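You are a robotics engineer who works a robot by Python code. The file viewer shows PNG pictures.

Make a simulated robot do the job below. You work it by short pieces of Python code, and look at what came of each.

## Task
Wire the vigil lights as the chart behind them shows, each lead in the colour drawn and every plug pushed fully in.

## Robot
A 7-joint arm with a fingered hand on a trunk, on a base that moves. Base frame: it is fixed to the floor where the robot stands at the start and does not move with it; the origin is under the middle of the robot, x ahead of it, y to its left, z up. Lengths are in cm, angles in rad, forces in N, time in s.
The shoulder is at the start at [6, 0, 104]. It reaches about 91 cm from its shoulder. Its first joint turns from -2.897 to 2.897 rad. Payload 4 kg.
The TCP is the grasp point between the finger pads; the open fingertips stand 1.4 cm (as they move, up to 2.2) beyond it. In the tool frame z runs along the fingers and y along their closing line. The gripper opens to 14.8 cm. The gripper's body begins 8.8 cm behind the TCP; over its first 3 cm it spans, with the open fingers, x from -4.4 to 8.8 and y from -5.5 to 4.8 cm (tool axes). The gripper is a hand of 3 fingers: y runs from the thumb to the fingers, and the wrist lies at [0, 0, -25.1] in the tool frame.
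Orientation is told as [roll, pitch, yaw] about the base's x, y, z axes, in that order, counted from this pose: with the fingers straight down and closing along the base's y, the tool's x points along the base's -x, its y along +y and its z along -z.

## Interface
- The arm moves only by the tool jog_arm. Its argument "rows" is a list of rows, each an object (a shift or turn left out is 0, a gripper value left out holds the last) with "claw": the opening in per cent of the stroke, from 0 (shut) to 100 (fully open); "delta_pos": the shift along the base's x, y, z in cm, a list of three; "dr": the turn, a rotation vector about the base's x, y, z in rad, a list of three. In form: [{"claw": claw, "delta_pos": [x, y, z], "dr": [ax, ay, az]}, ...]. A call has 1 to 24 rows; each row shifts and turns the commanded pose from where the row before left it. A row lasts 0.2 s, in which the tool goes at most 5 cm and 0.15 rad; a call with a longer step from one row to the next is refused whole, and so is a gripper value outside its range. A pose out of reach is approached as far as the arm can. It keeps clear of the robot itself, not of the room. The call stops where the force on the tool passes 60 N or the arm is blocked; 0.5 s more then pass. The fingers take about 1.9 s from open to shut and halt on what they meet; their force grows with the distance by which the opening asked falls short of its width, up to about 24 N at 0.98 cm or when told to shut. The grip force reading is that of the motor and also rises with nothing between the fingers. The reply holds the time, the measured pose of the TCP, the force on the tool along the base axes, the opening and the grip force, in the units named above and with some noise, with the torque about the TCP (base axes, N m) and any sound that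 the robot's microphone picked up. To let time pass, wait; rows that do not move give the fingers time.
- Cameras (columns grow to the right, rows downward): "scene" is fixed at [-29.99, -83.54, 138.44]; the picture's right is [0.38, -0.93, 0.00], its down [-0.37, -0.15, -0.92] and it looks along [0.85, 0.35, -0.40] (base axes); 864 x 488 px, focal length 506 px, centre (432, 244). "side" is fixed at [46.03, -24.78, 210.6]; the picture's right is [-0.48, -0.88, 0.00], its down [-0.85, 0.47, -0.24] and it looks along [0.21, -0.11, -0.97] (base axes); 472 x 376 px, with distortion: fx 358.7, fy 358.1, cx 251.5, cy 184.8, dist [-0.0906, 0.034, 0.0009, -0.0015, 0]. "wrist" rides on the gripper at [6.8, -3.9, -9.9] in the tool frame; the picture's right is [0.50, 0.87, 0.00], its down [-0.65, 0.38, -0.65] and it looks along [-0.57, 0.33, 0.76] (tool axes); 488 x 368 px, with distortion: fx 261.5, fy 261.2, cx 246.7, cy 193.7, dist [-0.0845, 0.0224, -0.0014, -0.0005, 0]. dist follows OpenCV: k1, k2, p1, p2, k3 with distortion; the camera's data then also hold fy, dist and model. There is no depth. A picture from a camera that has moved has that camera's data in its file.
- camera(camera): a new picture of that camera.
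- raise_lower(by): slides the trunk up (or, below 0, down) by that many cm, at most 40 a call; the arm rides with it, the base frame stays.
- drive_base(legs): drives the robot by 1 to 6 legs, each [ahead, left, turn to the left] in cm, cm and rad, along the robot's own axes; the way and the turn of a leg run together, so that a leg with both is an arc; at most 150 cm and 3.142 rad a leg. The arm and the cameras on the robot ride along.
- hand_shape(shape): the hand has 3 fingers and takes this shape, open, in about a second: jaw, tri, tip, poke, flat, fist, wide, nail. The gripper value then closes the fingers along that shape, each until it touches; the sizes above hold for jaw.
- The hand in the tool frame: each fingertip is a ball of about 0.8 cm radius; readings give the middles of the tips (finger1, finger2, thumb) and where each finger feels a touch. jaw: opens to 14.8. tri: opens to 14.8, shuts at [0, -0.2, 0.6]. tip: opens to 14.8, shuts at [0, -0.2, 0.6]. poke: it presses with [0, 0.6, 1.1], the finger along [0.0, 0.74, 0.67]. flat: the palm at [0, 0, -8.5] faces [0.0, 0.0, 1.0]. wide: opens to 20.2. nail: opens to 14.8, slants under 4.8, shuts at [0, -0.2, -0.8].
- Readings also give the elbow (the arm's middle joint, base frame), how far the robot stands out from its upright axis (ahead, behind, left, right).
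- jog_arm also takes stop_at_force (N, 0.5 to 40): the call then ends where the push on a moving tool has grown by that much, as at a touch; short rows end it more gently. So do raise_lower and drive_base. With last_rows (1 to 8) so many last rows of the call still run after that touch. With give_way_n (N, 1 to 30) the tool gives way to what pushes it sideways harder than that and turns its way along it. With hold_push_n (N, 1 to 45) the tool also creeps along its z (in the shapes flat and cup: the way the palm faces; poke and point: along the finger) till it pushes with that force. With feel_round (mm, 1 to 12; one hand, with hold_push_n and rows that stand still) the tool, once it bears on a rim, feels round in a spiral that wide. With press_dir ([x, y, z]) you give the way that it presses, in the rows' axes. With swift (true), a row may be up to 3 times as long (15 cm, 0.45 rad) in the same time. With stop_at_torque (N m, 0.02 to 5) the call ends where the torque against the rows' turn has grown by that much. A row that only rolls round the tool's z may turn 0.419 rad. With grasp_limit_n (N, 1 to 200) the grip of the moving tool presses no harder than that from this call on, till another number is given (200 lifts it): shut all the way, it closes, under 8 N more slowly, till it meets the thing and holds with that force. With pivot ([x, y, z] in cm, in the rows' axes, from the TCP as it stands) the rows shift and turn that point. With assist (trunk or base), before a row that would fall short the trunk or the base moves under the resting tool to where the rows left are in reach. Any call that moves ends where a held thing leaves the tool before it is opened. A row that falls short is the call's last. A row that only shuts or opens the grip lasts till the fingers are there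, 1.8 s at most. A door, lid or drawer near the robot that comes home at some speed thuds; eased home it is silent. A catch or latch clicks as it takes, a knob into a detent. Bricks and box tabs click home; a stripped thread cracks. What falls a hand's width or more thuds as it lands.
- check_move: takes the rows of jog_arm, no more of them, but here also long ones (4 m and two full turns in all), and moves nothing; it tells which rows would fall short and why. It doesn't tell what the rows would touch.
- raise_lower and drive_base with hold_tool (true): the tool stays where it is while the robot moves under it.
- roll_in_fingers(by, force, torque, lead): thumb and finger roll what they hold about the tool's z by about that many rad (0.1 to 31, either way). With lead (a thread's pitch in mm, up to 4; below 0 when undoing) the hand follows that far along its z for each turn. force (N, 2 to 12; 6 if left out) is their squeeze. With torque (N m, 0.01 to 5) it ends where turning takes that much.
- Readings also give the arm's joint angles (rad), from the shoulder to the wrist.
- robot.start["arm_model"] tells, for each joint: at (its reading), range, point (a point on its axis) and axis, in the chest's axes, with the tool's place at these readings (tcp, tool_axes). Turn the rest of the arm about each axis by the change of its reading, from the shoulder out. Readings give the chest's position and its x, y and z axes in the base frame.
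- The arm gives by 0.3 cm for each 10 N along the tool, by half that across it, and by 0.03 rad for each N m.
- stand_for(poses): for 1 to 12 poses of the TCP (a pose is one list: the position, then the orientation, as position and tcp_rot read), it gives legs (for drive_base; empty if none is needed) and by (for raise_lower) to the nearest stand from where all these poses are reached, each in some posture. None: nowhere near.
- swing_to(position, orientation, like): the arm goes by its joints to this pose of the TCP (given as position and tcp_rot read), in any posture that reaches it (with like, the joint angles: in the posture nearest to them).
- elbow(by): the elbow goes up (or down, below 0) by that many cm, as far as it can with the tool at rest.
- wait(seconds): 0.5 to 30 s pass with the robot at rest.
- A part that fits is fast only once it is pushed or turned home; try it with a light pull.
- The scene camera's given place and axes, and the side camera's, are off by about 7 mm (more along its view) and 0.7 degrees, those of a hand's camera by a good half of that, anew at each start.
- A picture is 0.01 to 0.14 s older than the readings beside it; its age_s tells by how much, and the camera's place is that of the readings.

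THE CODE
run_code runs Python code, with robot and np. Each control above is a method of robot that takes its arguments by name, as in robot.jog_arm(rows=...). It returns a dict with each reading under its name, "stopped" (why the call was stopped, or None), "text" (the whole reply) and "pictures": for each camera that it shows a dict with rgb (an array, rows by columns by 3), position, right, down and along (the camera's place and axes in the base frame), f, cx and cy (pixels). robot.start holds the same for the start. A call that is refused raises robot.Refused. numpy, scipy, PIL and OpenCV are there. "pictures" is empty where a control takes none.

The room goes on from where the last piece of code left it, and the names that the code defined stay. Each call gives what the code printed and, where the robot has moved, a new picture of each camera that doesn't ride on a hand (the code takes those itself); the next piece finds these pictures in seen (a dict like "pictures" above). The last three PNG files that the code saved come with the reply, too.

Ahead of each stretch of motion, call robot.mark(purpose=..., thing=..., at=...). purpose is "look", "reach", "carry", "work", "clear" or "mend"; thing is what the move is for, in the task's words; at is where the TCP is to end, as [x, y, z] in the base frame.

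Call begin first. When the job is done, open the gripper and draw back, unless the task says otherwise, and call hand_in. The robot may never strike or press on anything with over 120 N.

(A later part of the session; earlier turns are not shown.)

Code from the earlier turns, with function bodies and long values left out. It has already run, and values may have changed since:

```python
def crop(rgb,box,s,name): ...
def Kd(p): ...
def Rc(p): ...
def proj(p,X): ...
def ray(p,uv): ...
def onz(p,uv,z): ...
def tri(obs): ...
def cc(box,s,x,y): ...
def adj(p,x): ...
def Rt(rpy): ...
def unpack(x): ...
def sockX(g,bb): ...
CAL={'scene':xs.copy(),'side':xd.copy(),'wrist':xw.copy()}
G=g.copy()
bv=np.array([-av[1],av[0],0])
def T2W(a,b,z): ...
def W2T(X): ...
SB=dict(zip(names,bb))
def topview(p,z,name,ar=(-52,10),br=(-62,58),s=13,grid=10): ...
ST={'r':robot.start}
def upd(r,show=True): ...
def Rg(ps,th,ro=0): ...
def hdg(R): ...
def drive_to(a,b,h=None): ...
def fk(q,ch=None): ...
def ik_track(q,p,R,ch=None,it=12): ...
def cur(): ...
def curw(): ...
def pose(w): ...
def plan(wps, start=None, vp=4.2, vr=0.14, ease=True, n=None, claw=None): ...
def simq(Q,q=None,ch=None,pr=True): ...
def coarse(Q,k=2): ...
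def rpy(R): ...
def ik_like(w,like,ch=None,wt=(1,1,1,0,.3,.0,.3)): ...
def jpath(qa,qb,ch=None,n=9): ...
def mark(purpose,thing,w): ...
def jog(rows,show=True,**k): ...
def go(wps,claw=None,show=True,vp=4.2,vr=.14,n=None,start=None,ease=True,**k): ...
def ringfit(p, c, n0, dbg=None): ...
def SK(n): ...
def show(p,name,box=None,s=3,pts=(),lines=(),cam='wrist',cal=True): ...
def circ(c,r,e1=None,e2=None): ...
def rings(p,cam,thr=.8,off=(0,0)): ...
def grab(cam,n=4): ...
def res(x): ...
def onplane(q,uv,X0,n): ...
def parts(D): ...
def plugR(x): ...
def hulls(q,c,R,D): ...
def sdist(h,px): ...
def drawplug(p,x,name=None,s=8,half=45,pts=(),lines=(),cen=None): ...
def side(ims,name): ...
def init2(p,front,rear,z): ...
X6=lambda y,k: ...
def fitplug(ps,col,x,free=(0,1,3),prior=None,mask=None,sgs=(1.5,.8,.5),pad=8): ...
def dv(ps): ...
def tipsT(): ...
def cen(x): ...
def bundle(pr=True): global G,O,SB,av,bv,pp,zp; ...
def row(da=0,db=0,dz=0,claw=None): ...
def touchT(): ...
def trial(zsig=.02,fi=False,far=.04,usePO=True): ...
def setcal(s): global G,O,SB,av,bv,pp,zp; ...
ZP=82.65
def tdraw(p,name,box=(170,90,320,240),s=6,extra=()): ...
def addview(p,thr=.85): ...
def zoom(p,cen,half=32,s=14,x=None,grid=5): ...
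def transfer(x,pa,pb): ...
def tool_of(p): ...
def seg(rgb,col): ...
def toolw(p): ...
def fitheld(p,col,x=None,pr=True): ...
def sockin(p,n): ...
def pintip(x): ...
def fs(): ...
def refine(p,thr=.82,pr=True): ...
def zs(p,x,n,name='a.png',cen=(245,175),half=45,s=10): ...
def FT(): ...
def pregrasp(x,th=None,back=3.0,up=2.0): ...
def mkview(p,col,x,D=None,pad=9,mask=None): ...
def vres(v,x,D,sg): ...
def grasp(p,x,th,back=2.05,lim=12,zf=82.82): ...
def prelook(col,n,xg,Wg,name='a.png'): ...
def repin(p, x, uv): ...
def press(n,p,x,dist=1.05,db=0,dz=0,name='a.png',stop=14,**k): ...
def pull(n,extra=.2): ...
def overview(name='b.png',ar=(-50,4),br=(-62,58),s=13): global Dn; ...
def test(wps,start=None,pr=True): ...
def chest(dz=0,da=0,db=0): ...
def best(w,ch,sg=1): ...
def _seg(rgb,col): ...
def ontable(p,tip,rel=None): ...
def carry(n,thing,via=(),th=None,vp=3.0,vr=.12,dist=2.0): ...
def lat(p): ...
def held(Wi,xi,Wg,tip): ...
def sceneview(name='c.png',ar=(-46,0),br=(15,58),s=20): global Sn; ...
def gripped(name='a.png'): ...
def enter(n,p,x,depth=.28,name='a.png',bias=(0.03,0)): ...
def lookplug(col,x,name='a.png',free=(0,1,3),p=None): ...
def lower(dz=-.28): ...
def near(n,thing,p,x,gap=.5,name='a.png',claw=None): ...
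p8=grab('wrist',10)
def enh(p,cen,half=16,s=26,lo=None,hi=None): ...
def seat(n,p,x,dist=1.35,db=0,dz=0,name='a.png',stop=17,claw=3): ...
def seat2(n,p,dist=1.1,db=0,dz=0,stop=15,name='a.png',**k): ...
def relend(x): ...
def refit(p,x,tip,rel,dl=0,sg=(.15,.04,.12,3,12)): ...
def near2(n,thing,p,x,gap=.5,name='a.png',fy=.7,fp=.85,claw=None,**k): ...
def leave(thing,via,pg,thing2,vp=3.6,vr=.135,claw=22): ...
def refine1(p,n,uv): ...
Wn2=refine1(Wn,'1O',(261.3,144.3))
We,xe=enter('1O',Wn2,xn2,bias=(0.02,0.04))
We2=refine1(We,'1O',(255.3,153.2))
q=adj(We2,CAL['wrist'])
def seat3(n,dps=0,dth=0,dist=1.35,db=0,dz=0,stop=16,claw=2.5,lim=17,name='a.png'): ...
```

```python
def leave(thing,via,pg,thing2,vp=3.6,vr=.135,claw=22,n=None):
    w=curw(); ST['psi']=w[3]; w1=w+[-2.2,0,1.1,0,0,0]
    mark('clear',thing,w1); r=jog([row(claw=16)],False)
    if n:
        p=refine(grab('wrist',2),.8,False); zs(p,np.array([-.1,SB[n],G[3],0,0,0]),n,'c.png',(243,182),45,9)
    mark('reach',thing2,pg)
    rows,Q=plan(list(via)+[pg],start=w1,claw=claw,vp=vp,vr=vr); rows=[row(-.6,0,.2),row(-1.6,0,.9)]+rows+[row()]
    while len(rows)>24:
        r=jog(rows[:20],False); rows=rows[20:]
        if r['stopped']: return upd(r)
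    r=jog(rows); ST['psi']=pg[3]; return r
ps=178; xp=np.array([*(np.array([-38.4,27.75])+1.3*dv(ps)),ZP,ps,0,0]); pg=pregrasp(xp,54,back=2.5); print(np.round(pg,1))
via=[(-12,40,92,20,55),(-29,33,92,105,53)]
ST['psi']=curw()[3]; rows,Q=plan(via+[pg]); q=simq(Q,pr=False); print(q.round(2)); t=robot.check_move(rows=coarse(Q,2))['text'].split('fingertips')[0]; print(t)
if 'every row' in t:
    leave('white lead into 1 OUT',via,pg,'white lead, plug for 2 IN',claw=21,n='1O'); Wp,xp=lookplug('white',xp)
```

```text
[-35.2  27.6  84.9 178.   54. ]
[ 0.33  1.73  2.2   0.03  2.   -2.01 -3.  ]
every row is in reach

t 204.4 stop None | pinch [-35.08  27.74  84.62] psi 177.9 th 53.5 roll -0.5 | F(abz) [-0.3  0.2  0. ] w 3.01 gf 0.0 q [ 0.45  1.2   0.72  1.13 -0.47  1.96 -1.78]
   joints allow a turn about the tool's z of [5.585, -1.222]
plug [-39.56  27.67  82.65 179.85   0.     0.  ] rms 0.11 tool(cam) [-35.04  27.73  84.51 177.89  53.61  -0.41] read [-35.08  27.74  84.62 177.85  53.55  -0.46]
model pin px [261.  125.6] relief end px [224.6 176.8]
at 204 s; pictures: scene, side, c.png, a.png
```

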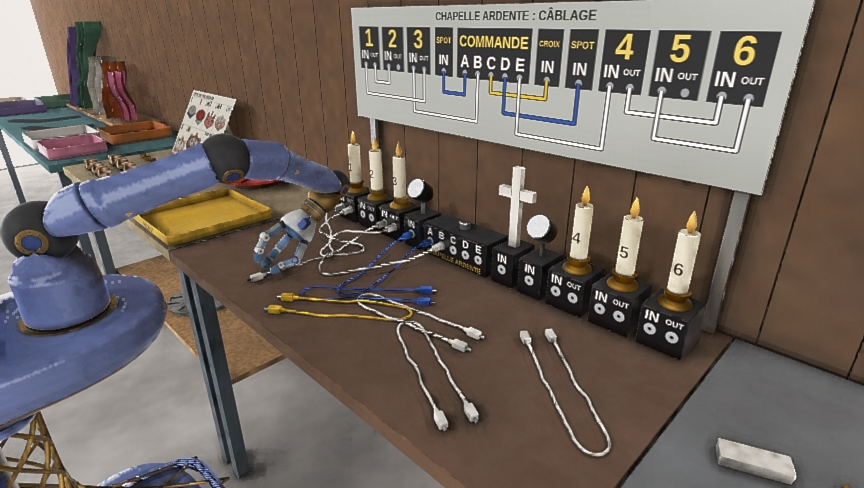

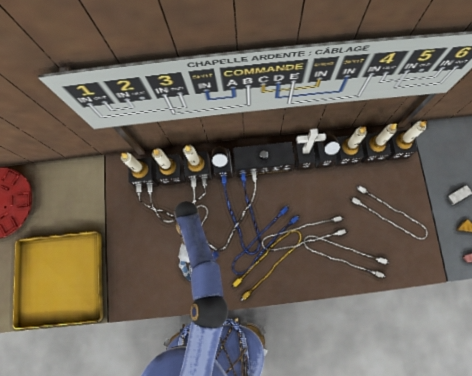

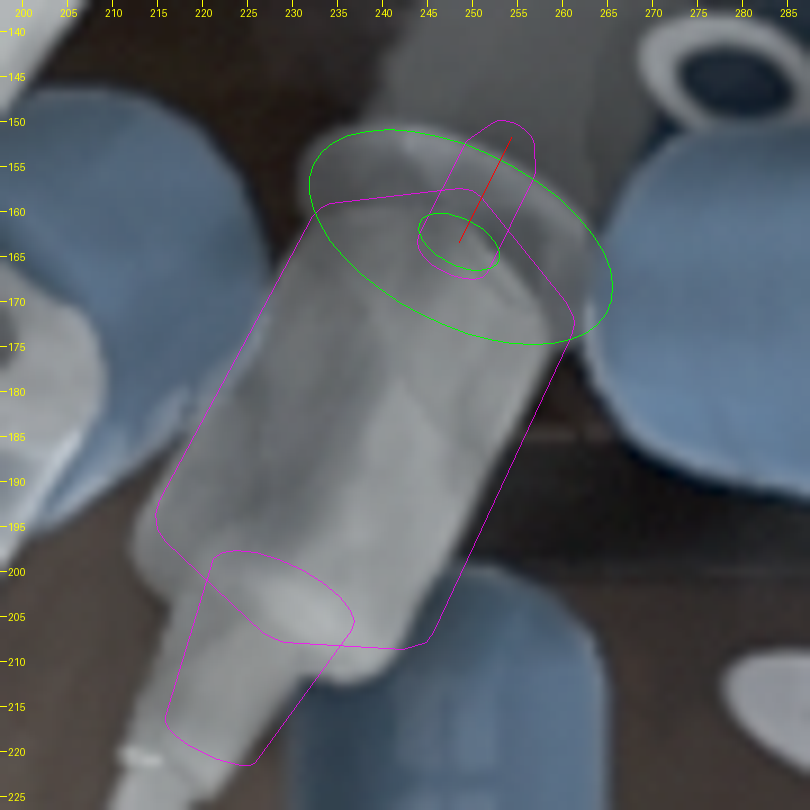

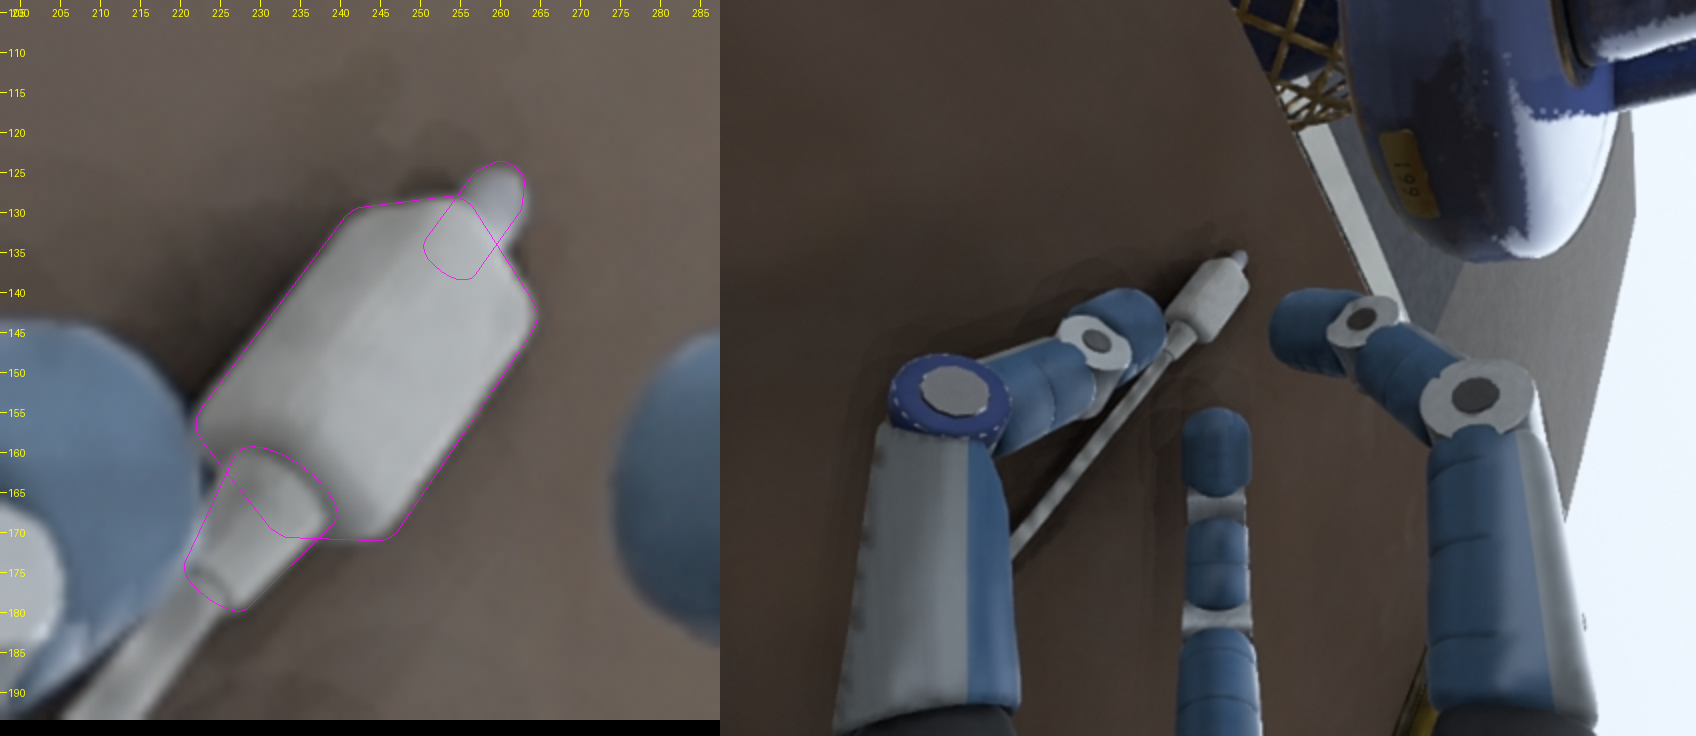

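```python
grasp(Wp,xp,54,back=2.1,zf=82.82); Wg=gripped()
```

```text
t 207.0 stop None | pinch [-37.8   27.42  82.95] psi -180.0 th 54.0 roll 0.1 | F(abz) [0.3 0.4 1.1] w 1.75 gf 8.3 q [ 0.48  1.17  0.71  1.28 -0.49  1.87 -1.76]
   mean force [-0.12, 0.25, 0.34]
   touch [[0.07, 0.53, 0.97], [-0.78, 0.33, 0.39], [-0.23, -1.07, 0.55]]
   joints allow a turn about the tool's z of [5.76, -1.396]
   t 207.0 w 1.75 gf 8.3 r [0.67 1.32 1.51] z [0.21 0.46 0.55] tipz [84.26 83.19 82.95] touch [[-38.69, 27.84, 83.54], [-37.73, 28.1, 83.21], [-37.73, 26.61, 82.93]] mF [-0.12, 0.25, 0.34]
[-0.2  0.2  0.3]
model pin px [263.5 151.8] relief end px [220.9 212.3]
at 207 s; pictures: scene, side, a.png
```

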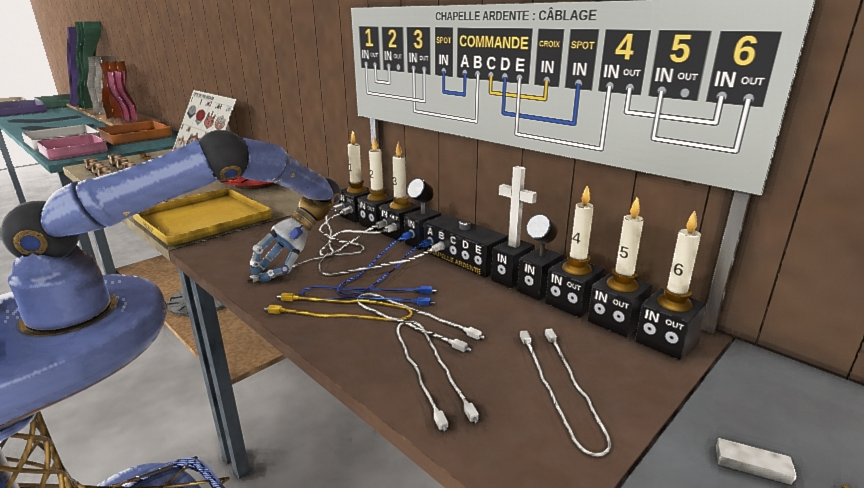

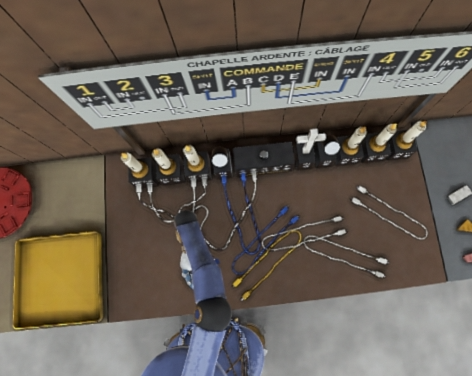

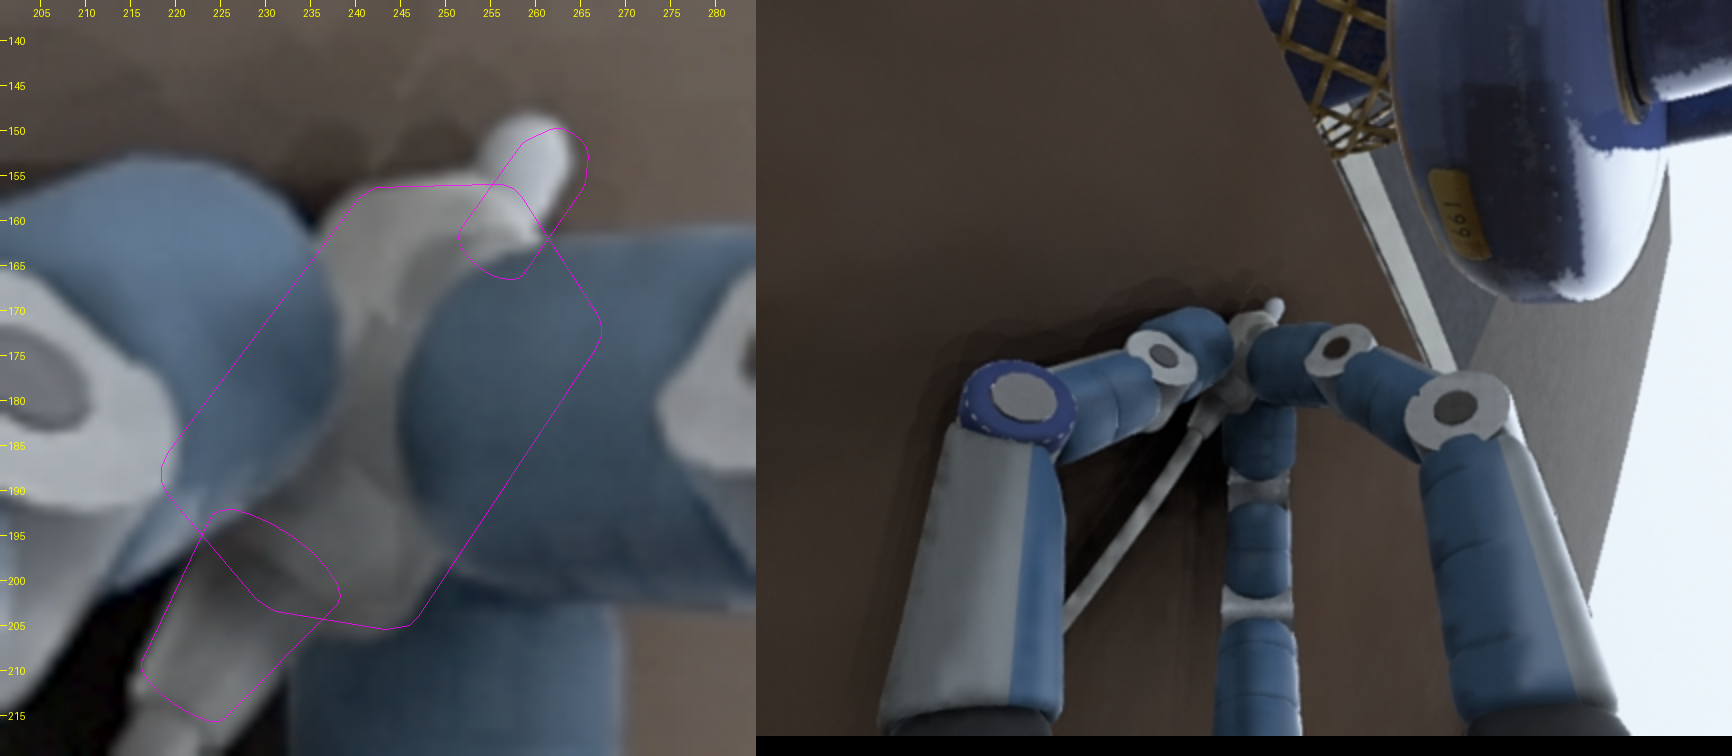

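```python
xg=ontable(Wg,(260.7,150),(219.8,214.5)); print(xg.round(2))
w=curw()
carry('2I','white lead, plug for 2 IN',via=[(w[0]+.3,w[1]+.8,86.3,173,54),(-30,35,89,100,54),(-13,37.5,89.5,15,55)],th=57)
Wi,xi=prelook('white','2I',xg,Wg)
im=show(Wi,None,s=3); 
def seatview(p,ns,name='b.png',half=36,s=10):
    ims=[]
    for n in ns:
        x=np.array([-.1,SB[n],G[3],0,0,0]); c=proj(adj(p,CAL['wrist']),T2W(-1.3,SB[n],G[3]))[0].astype(int); ims+= [zs(p,x,n,None,tuple(c),half,s)]
    side(ims,name)
seatview(Wi,['1I','1O'])
```

```text
pin from pinch: along 3.06 left 0.23 down 0.27 yaw 3.3
[ -39.6    27.39   82.62 -176.88    0.      0.  ]
t 214.2 stop None | pinch [-5.11 36.1  86.54] psi -0.2 th 56.9 roll 0.1 | F(abz) [ 0.   0.4 -0.1] w 1.45 gf 12.0 q [ 0.74  1.37  1.31  1.74  0.68 -0.91 -0.6 ]
   mean force [0.07, -0.09, -0.38]
   touch [[-0.28, -0.02, 0.56], [-0.92, 0.23, 0.5], [-0.19, -0.96, 0.4]]
   joints allow a turn about the tool's z of [4.189, -6.283]
   t 214.2 w 1.45 gf 12.0 r [0.25 1.37 1.51] z [-0.03  0.49  0.55] tipz [87.67 86.59 86.54] touch [[-4.91, 35.98, 86.92], [-5.19, 35.44, 86.59], [-5.25, 36.84, 86.68]] mF [0.07, -0.09, -0.38]
refine ['2I'] [ 0.02  0.03 -0.01] res 0.05
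as gripped [-3.09 36.27 86.32  3.36  2.91 -0.17] pin [-2.09 36.32 86.37] socket 36.01 85.95 pin px [260.7 150. ]
at 214 s; pictures: scene, side, a.png, b.png
```

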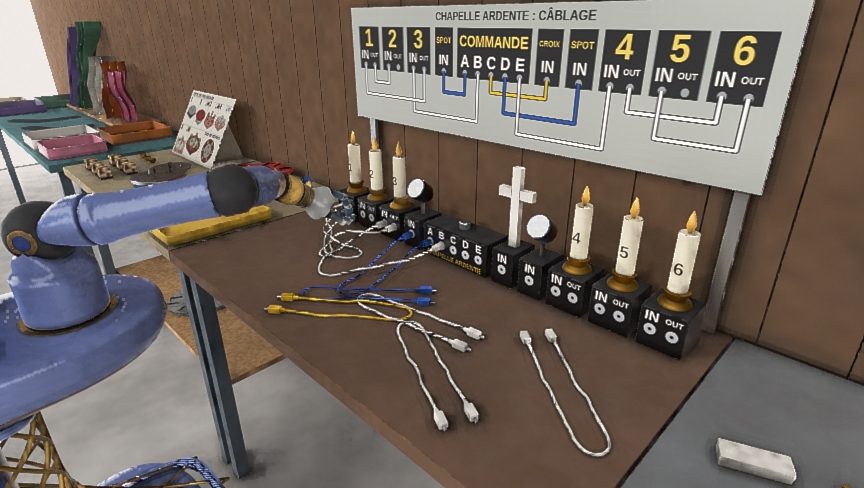

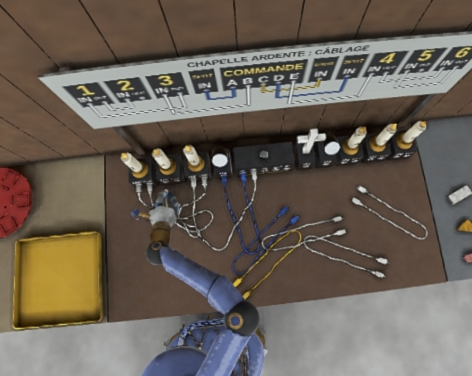

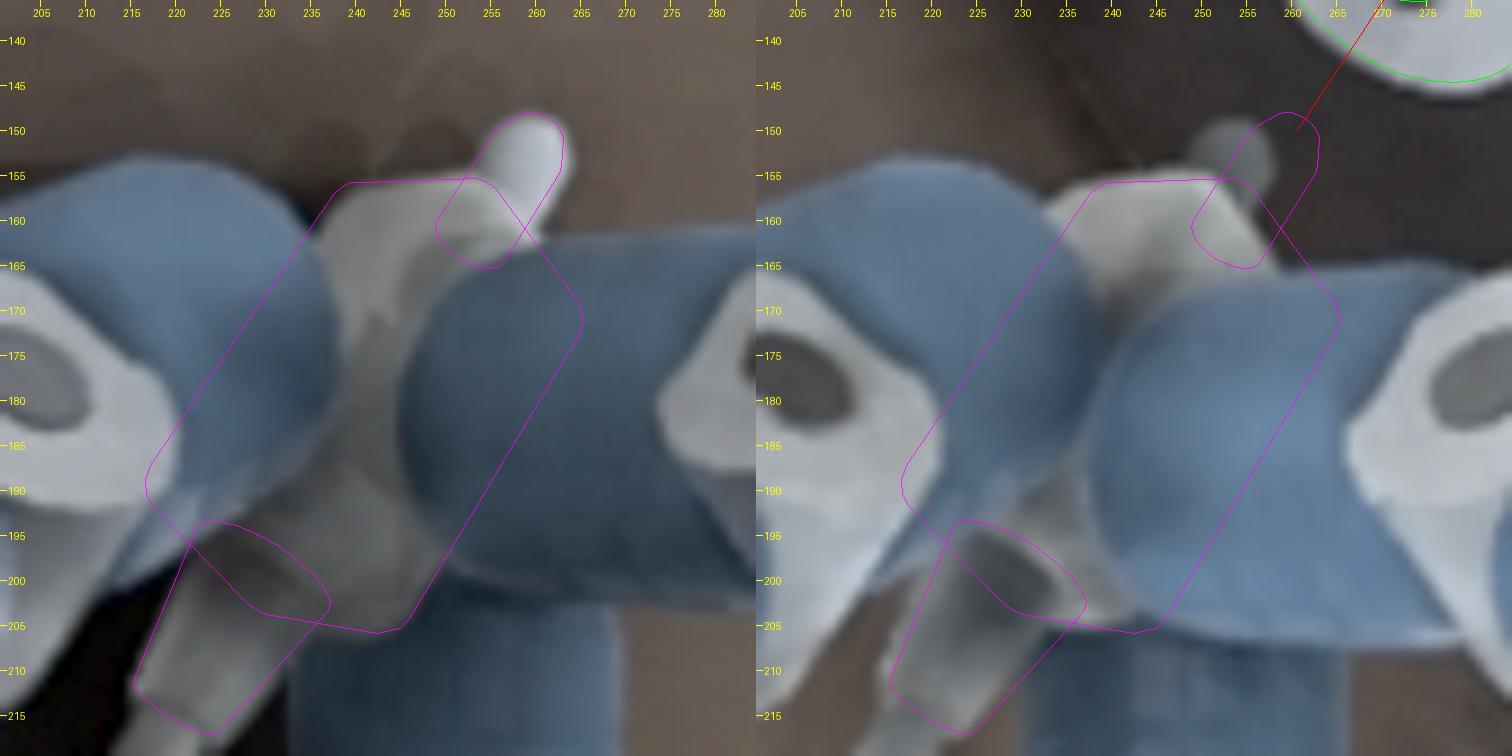

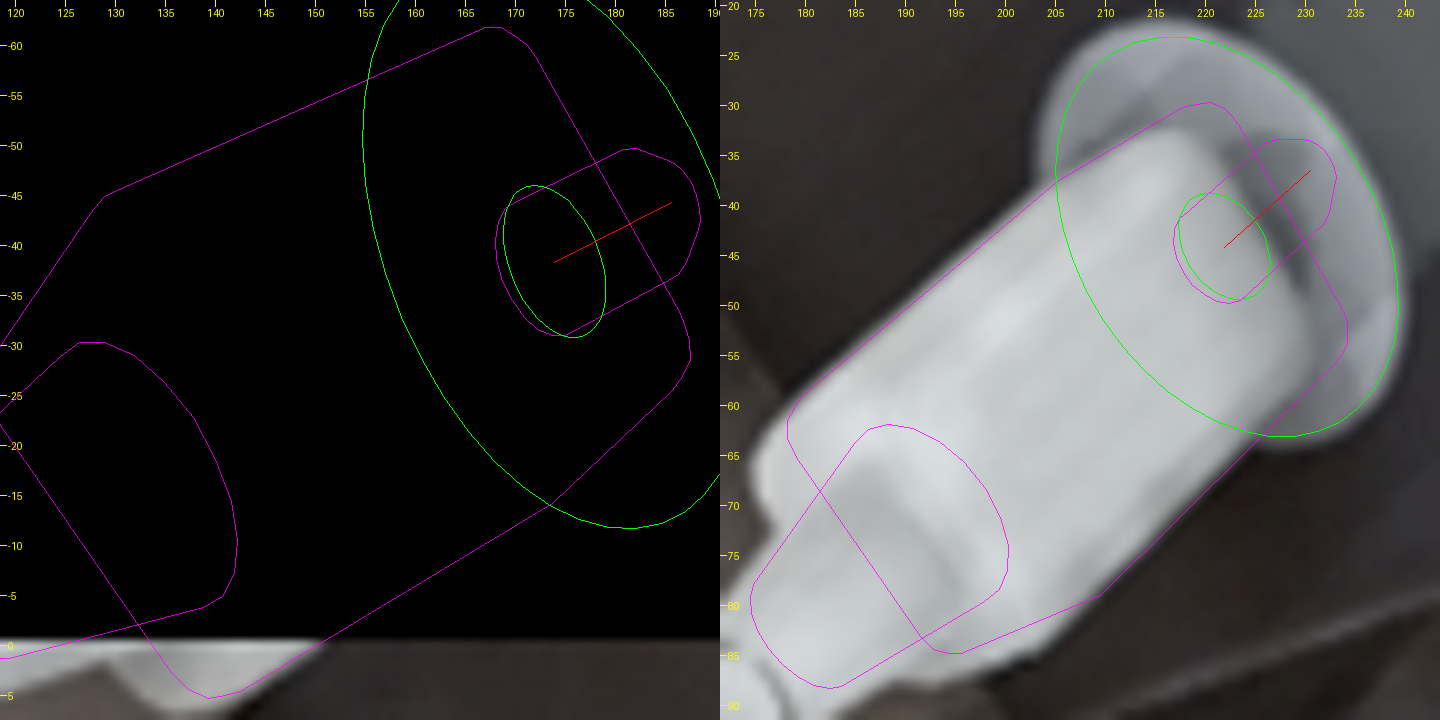

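```python
def sv(p,n,half=36,s=8):
    x=np.array([-.1,SB[n],G[3],0,0,0]); c=proj(adj(p,CAL['wrist']),T2W(-1.3,SB[n],G[3]))[0].astype(int); return zs(p,x,n,None,tuple(c),half,s)
side([sv(Wn2,'1I'),sv(p8,'3I'),sv(Wi,'1O')],'b.png')
```

```text
at 214 s; pictures: b.png
```

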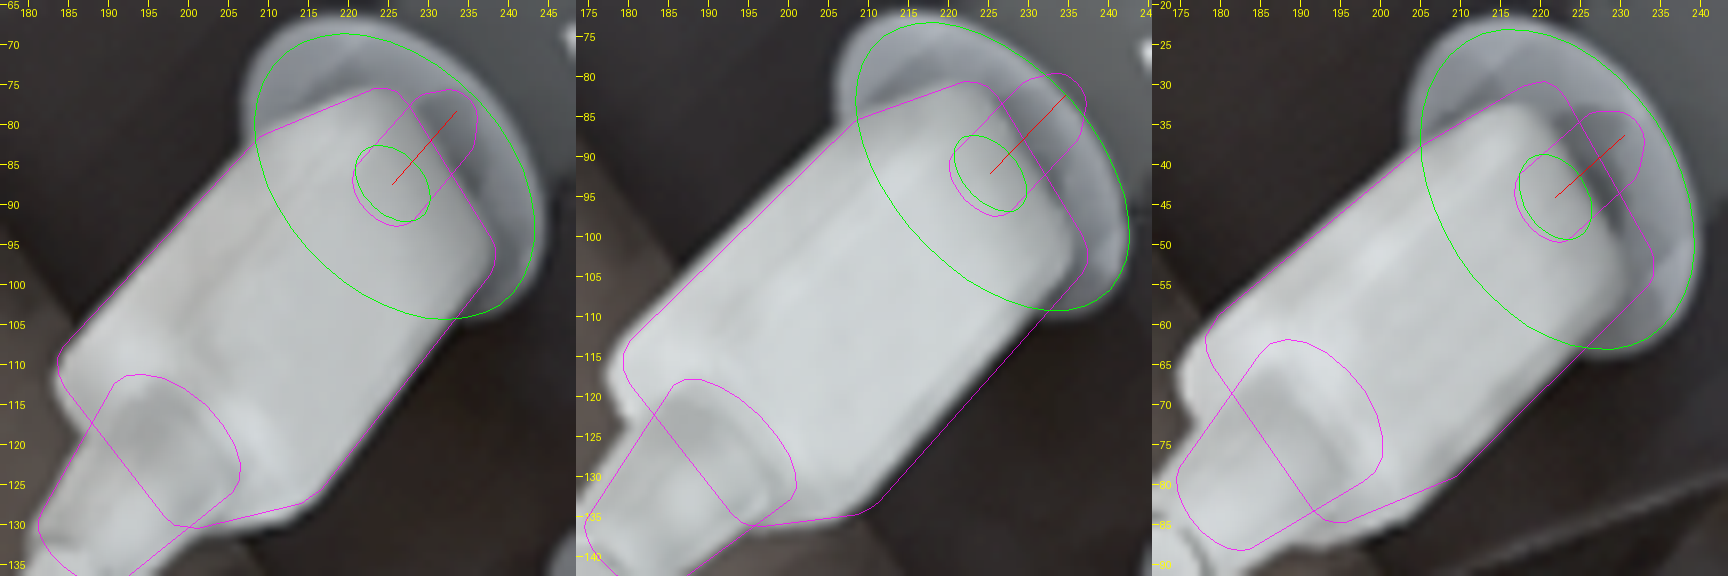

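```python
print(lat(Wi)-lat(Wg)); xi=refit(Wi,xi,(254.8,150.7),(218.5,214),dl=0.0)
Wn,xn=near2('2I','white lead into 2 IN',Wi,xi); enh(Wn,(256,150),18,22).save('b.png')
```

```text
-0.004354174377005762
change slide/lat/up/yaw/pitch [-0.05  0.02 -0.17 -0.1  -4.69] pose [-3.12 36.28 85.97  3.27 -1.78 -0.17] pin [-2.13 36.34 85.94] +- [0.04 0.04 0.06] from pinch [ 3.04  0.24 -0.54] res [0.1 0.1 0.5 0.2]
shift [ 1.61 -0.21 -0.08] turn -2.3 1.5
t 215.4 stop None | pinch [-3.48 35.8  86.39] psi -2.6 th 58.4 roll 0.2 | F(abz) [-0.1 -0.7 -0.1] w 1.45 gf 11.6 q [ 0.7   1.39  1.3   1.68  0.64 -0.93 -0.56]
   touch [[-0.3, -0.19, 0.51], [-0.87, 0.13, 0.55], [-0.22, -0.96, 0.53]]
   joints allow a turn about the tool's z of [4.189, -6.283]
   t 215.4 w 1.45 gf 11.6 r [0.25 1.37 1.51] z [-0.03  0.49  0.55] tipz [87.51 86.43 86.38] touch [[-3.39, 35.81, 86.71], [-3.56, 35.26, 86.4], [-3.51, 36.52, 86.43]] mF None
refine ['2I'] [-0.06 -0.04 -0.03] res 0.11
plug [-1.45 35.91 85.94  0.56 -0.29 -0.23] pin [-0.45 35.92 85.94] socket 36.01 85.95 pin px [254.9 150.7] rel px [218.9 214.2]
at 215 s; pictures: scene, side, a.png, b.png
```

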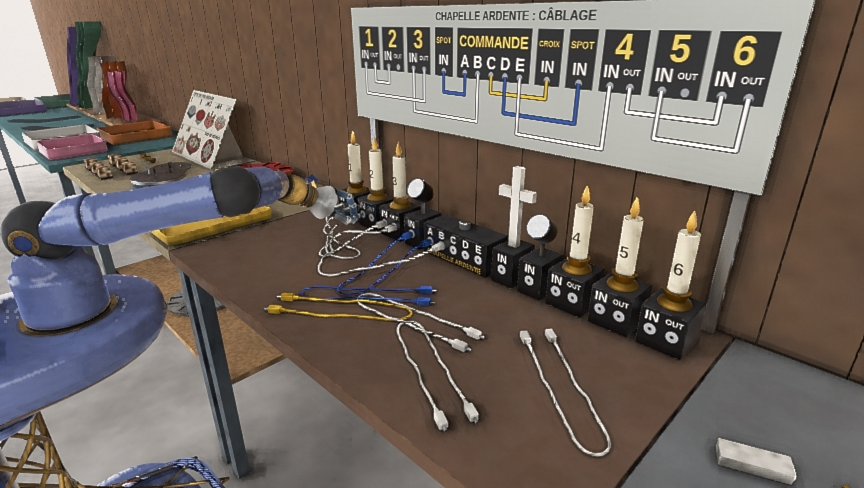

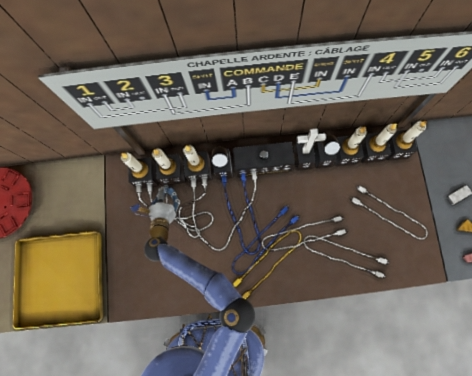

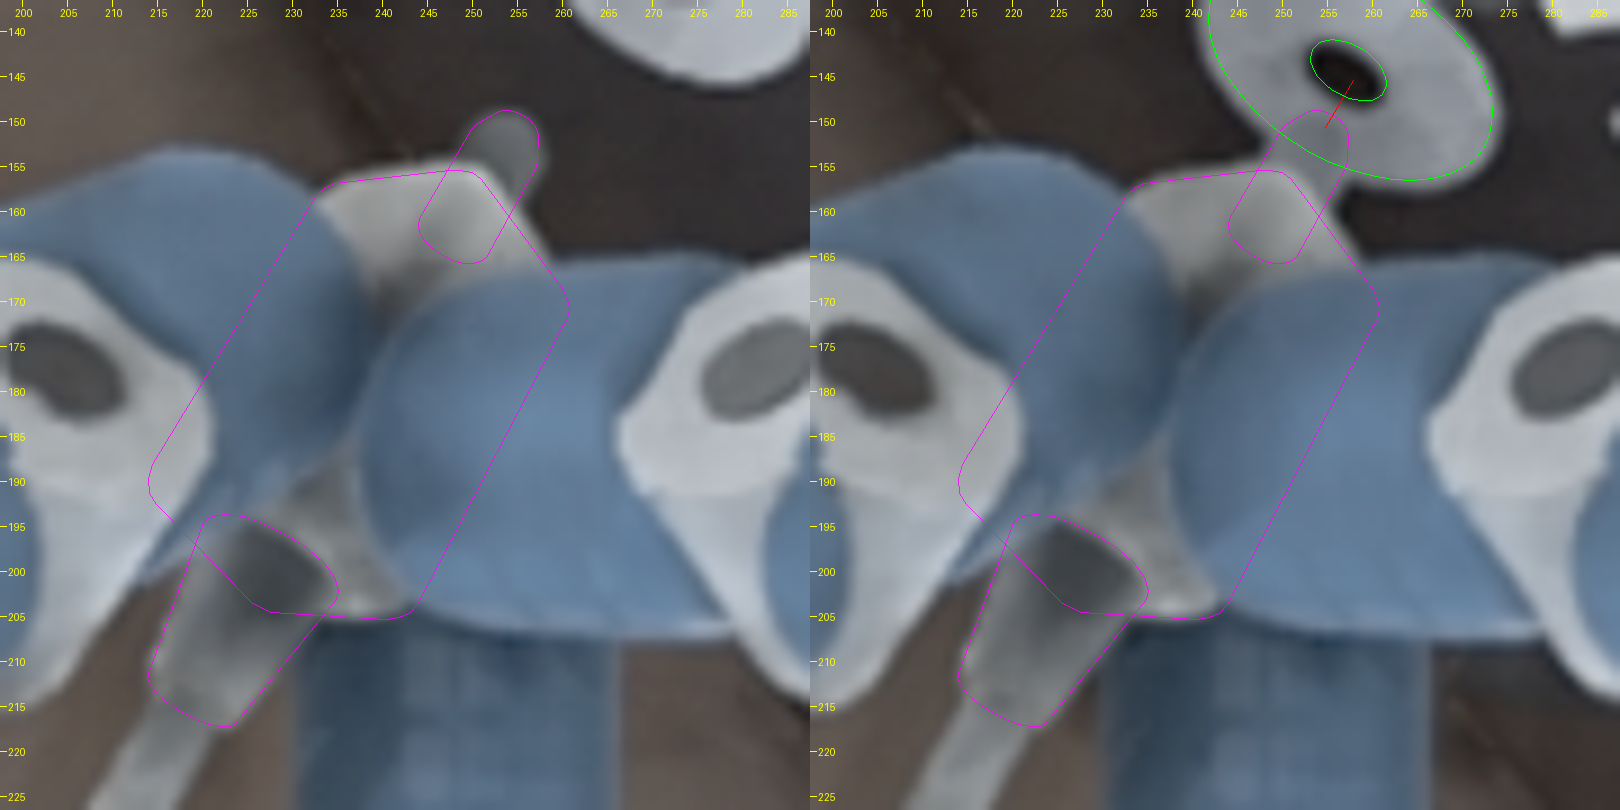

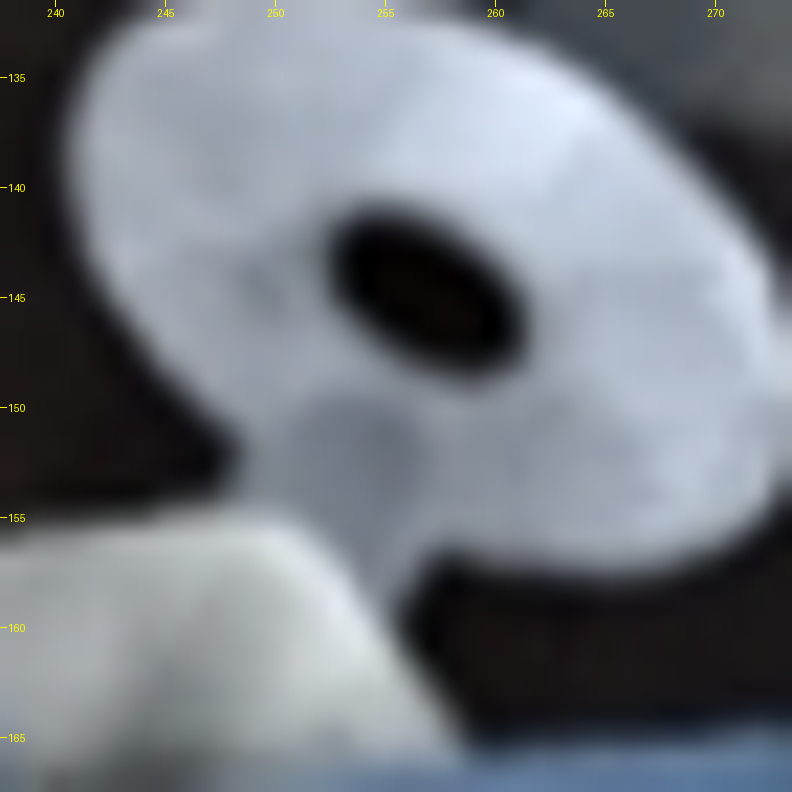

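```python
Wn2=refine1(Wn,'2I',(256.9,144.9)); xn2=transfer(xi,Wi,Wn2)
We,xe=enter('2I',Wn2,xn2,bias=(0.0,0.02)); side([enh(We,(253,154),18,22)],'b.png')
```

```text
refine1 [0.03 0.01 0.02]
shift [0.42 0.08 0.01]
t 217.5 stop None | pinch [-2.83 35.83 86.56] psi -2.5 th 58.5 roll 0.3 | F(abz) [-2.4  1.6 -0.7] w 1.51 gf 11.9 q [ 0.69  1.39  1.3   1.66  0.65 -0.92 -0.57]
   mean force [-1.95, 1.21, 0.3]
   touch [[-0.18, -0.08, 0.65], [-0.91, 0.23, 0.57], [-0.11, -1.04, 0.48]]
   joints allow a turn about the tool's z of [4.189, -6.283]
   t 217.5 w 1.51 gf 11.9 r [0.25 1.37 1.51] z [-0.03  0.49  0.55] tipz [87.68 86.6  86.55] touch [[-2.54, 35.79, 86.94], [-2.88, 35.17, 86.58], [-2.86, 36.67, 86.68]] mF [-1.95, 1.21, 0.3]
F [-2.3  0.4  0.3]
pin [ 0.1  36.01 85.92]
at 218 s; pictures: scene, side, a.png, b.png
```

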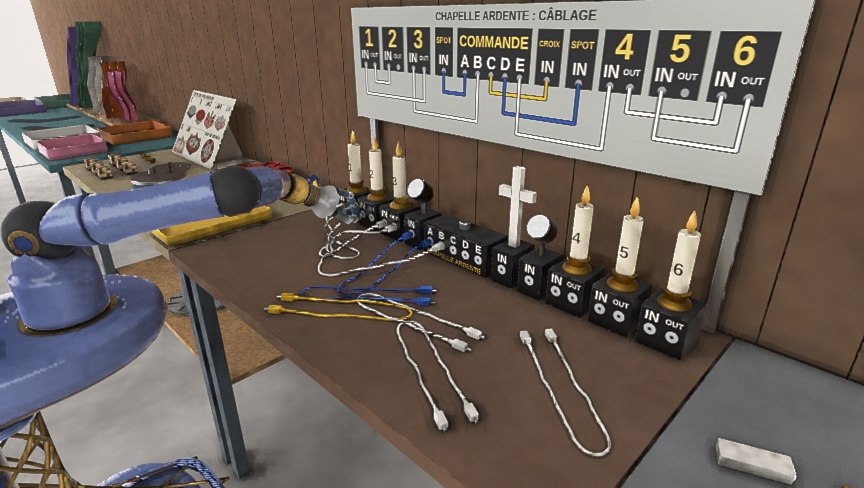

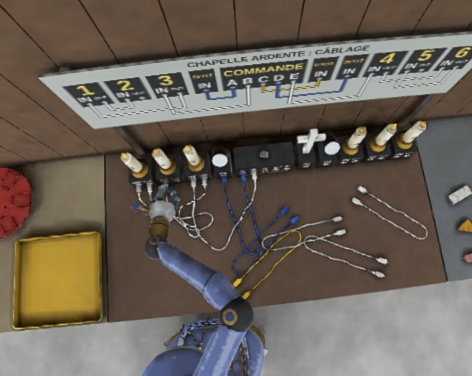

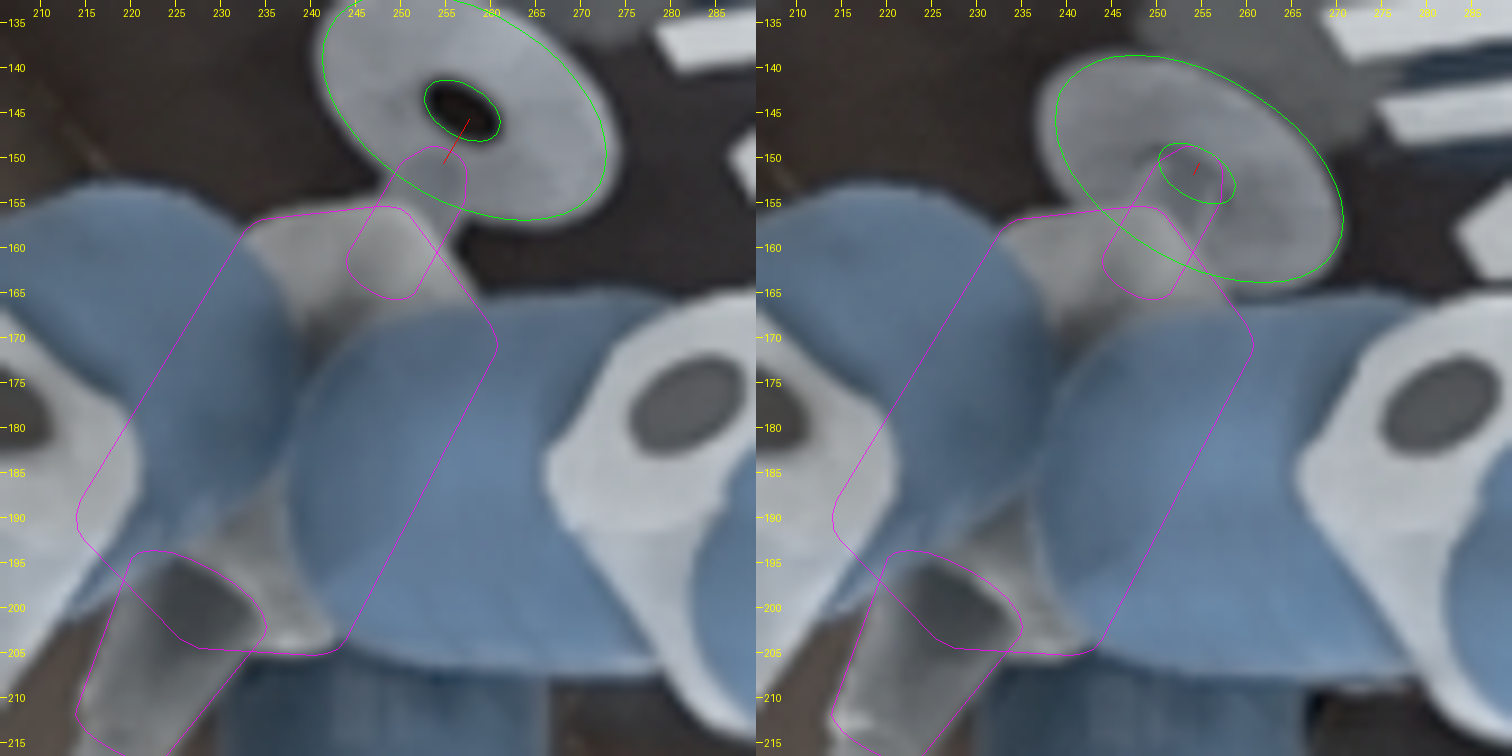

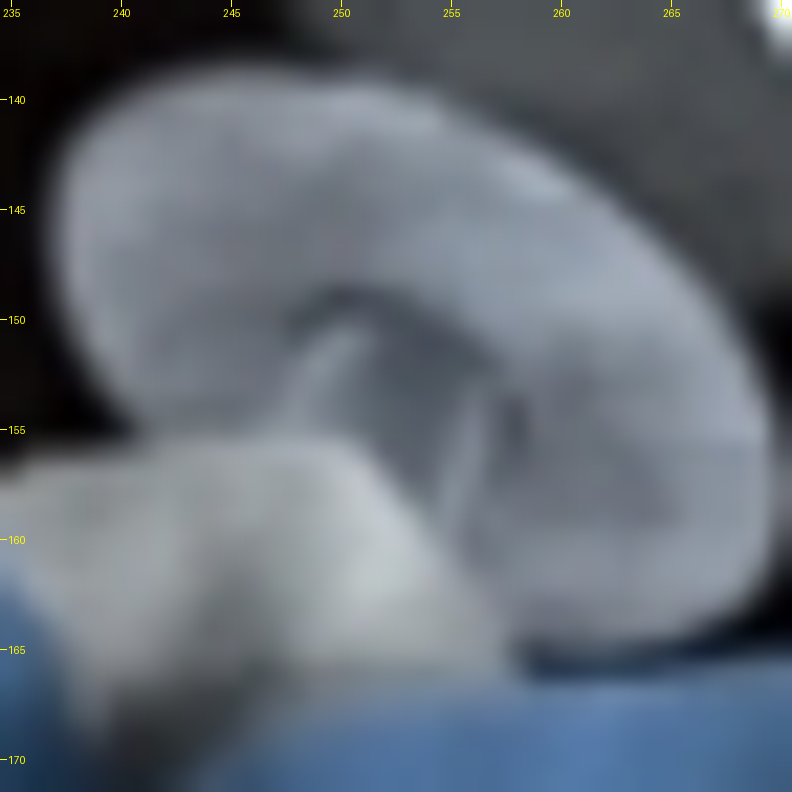

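```python
def pull(n,extra=None,want=2.0):
    f=-FT()[0]; d=max(f,0)*.043+.1; m=int(np.ceil(d/.25))
    r=jog([row(-d/m) for i in range(m)]+[row(),row(),row()],False); F=FT(); print('eased F',F,r.get('heard'))
    if F[0]<1.1:
        r=jog([row(-min(.3,(want-F[0])*.048)),row(),row(),row()],False); F=FT(); print('pull F',F,r.get('heard'))
    print(curw().round(2)); return F[0]
Ws=seat3('2I',dist=1.4,dz=-.03)
```

```text
t 221.0 stop None | pinch [-1.96 35.95 86.42] psi -2.6 th 58.3 roll 0.1 | F(abz) [-14.7  -2.    2. ] w 1.65 gf 16.8 q [ 0.66  1.4   1.3   1.61  0.67 -0.9  -0.61]
   mean force [-15.04, 4.14, 1.83]
   touch [[-0.18, -0.24, 0.7], [-1.01, 0.14, 0.51], [-0.23, -1.04, 0.51]]
   joints allow a turn about the tool's z of [4.189, -6.283]
   heard snap
   t 221.0 w 1.65 gf 16.8 r [0.09 1.35 1.34] z [-0.13  0.5   0.54] tipz [87.42 86.39 86.46] touch [[-1.65, 36.06, 86.71], [-2.13, 35.34, 86.36], [-2.02, 36.74, 86.43]] mF [-15.04, 4.14, 1.83]
F [-15.5  -2.    1.8] heard snap
eased F [-0.2 -0.3 -0.2] None
pull F [4.4 0.5 0.6] None
[-2.16 35.85 86.42 -2.45 58.64  0.29]
at 224 s; pictures: scene, side, a.png
```

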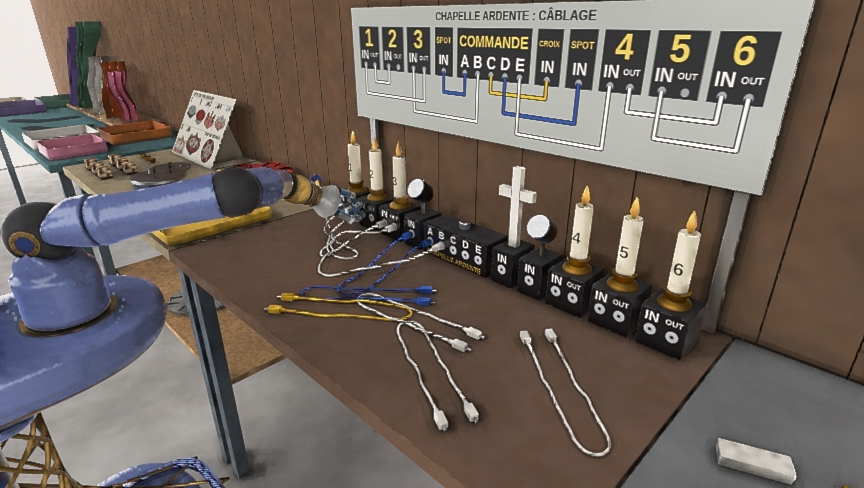

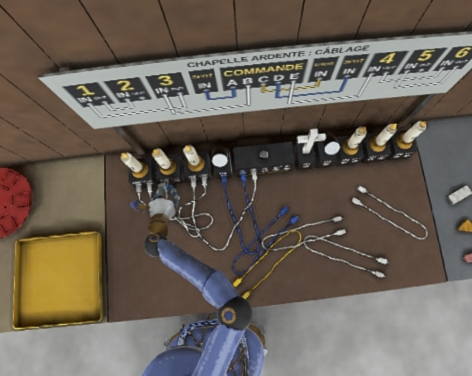

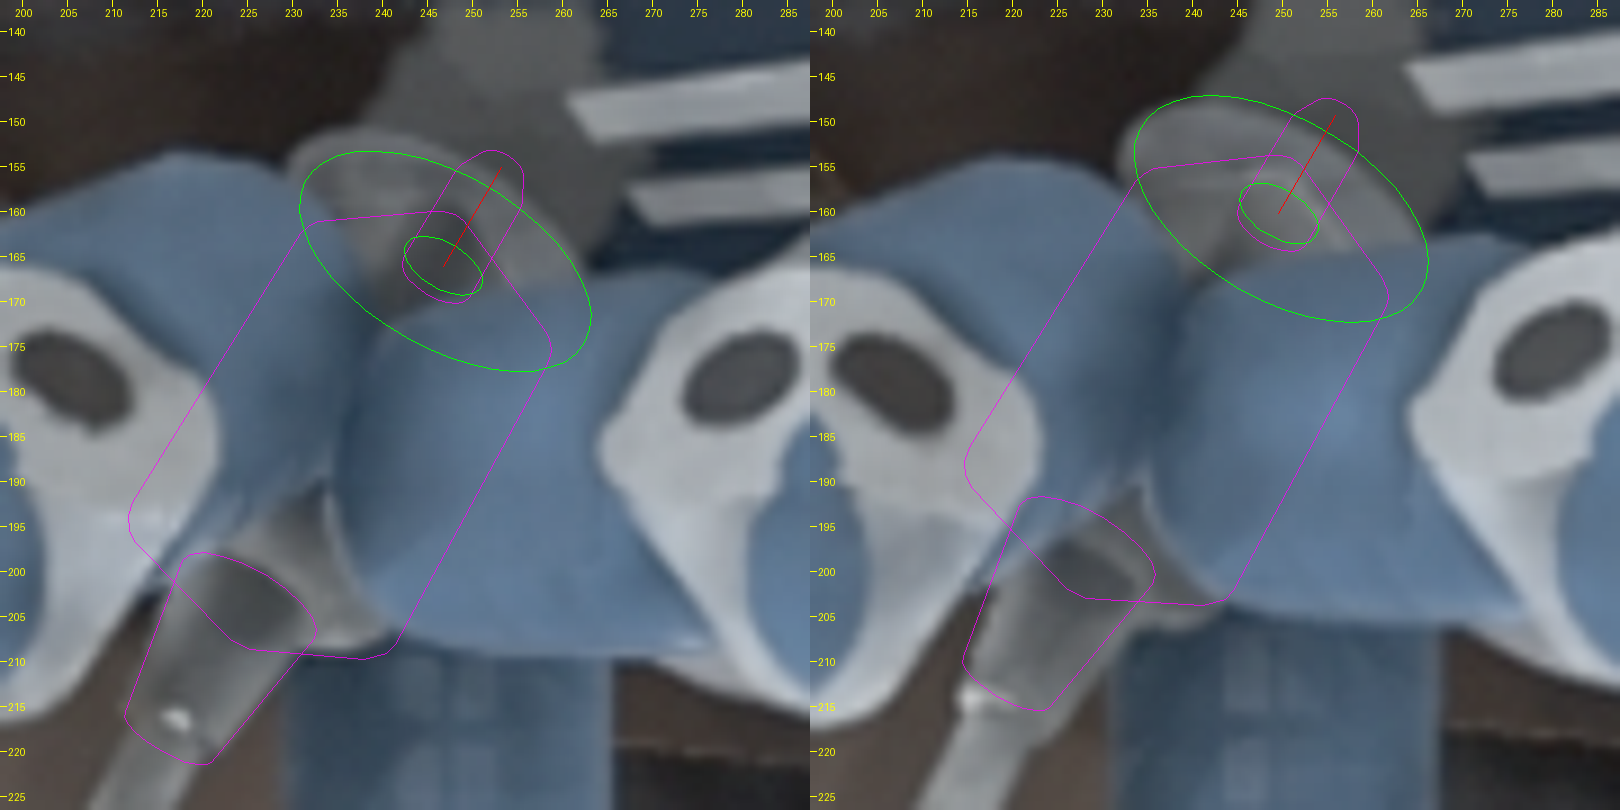

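```python
r=jog([row(.15),row(.15),row(.15),row(.15),row(.15),row(),row(),row()],stop_at_force=19); print(FT(),r.get('heard'))
pa=refine(grab('wrist',3),.8)
side([sv(pa,'2I',42,9),enh(pa,(243,182),42,9)],'a.png')
```

```text
t 226.3 stop None | pinch [-1.97 35.93 86.47] psi -2.5 th 58.3 roll 0.3 | F(abz) [-11.1   0.1   2. ] w 1.55 gf 17.4 q [ 0.66  1.39  1.3   1.61  0.67 -0.9  -0.6 ]
   mean force [-10.08, 4.01, 1.89]
   touch [[-0.13, -0.36, 0.81], [-0.95, 0.29, 0.53], [-0.12, -0.86, 0.52]]
   joints allow a turn about the tool's z of [4.189, -6.283]
[-10.8  -0.2   1.9] None
at 226 s; pictures: scene, side, a.png
```

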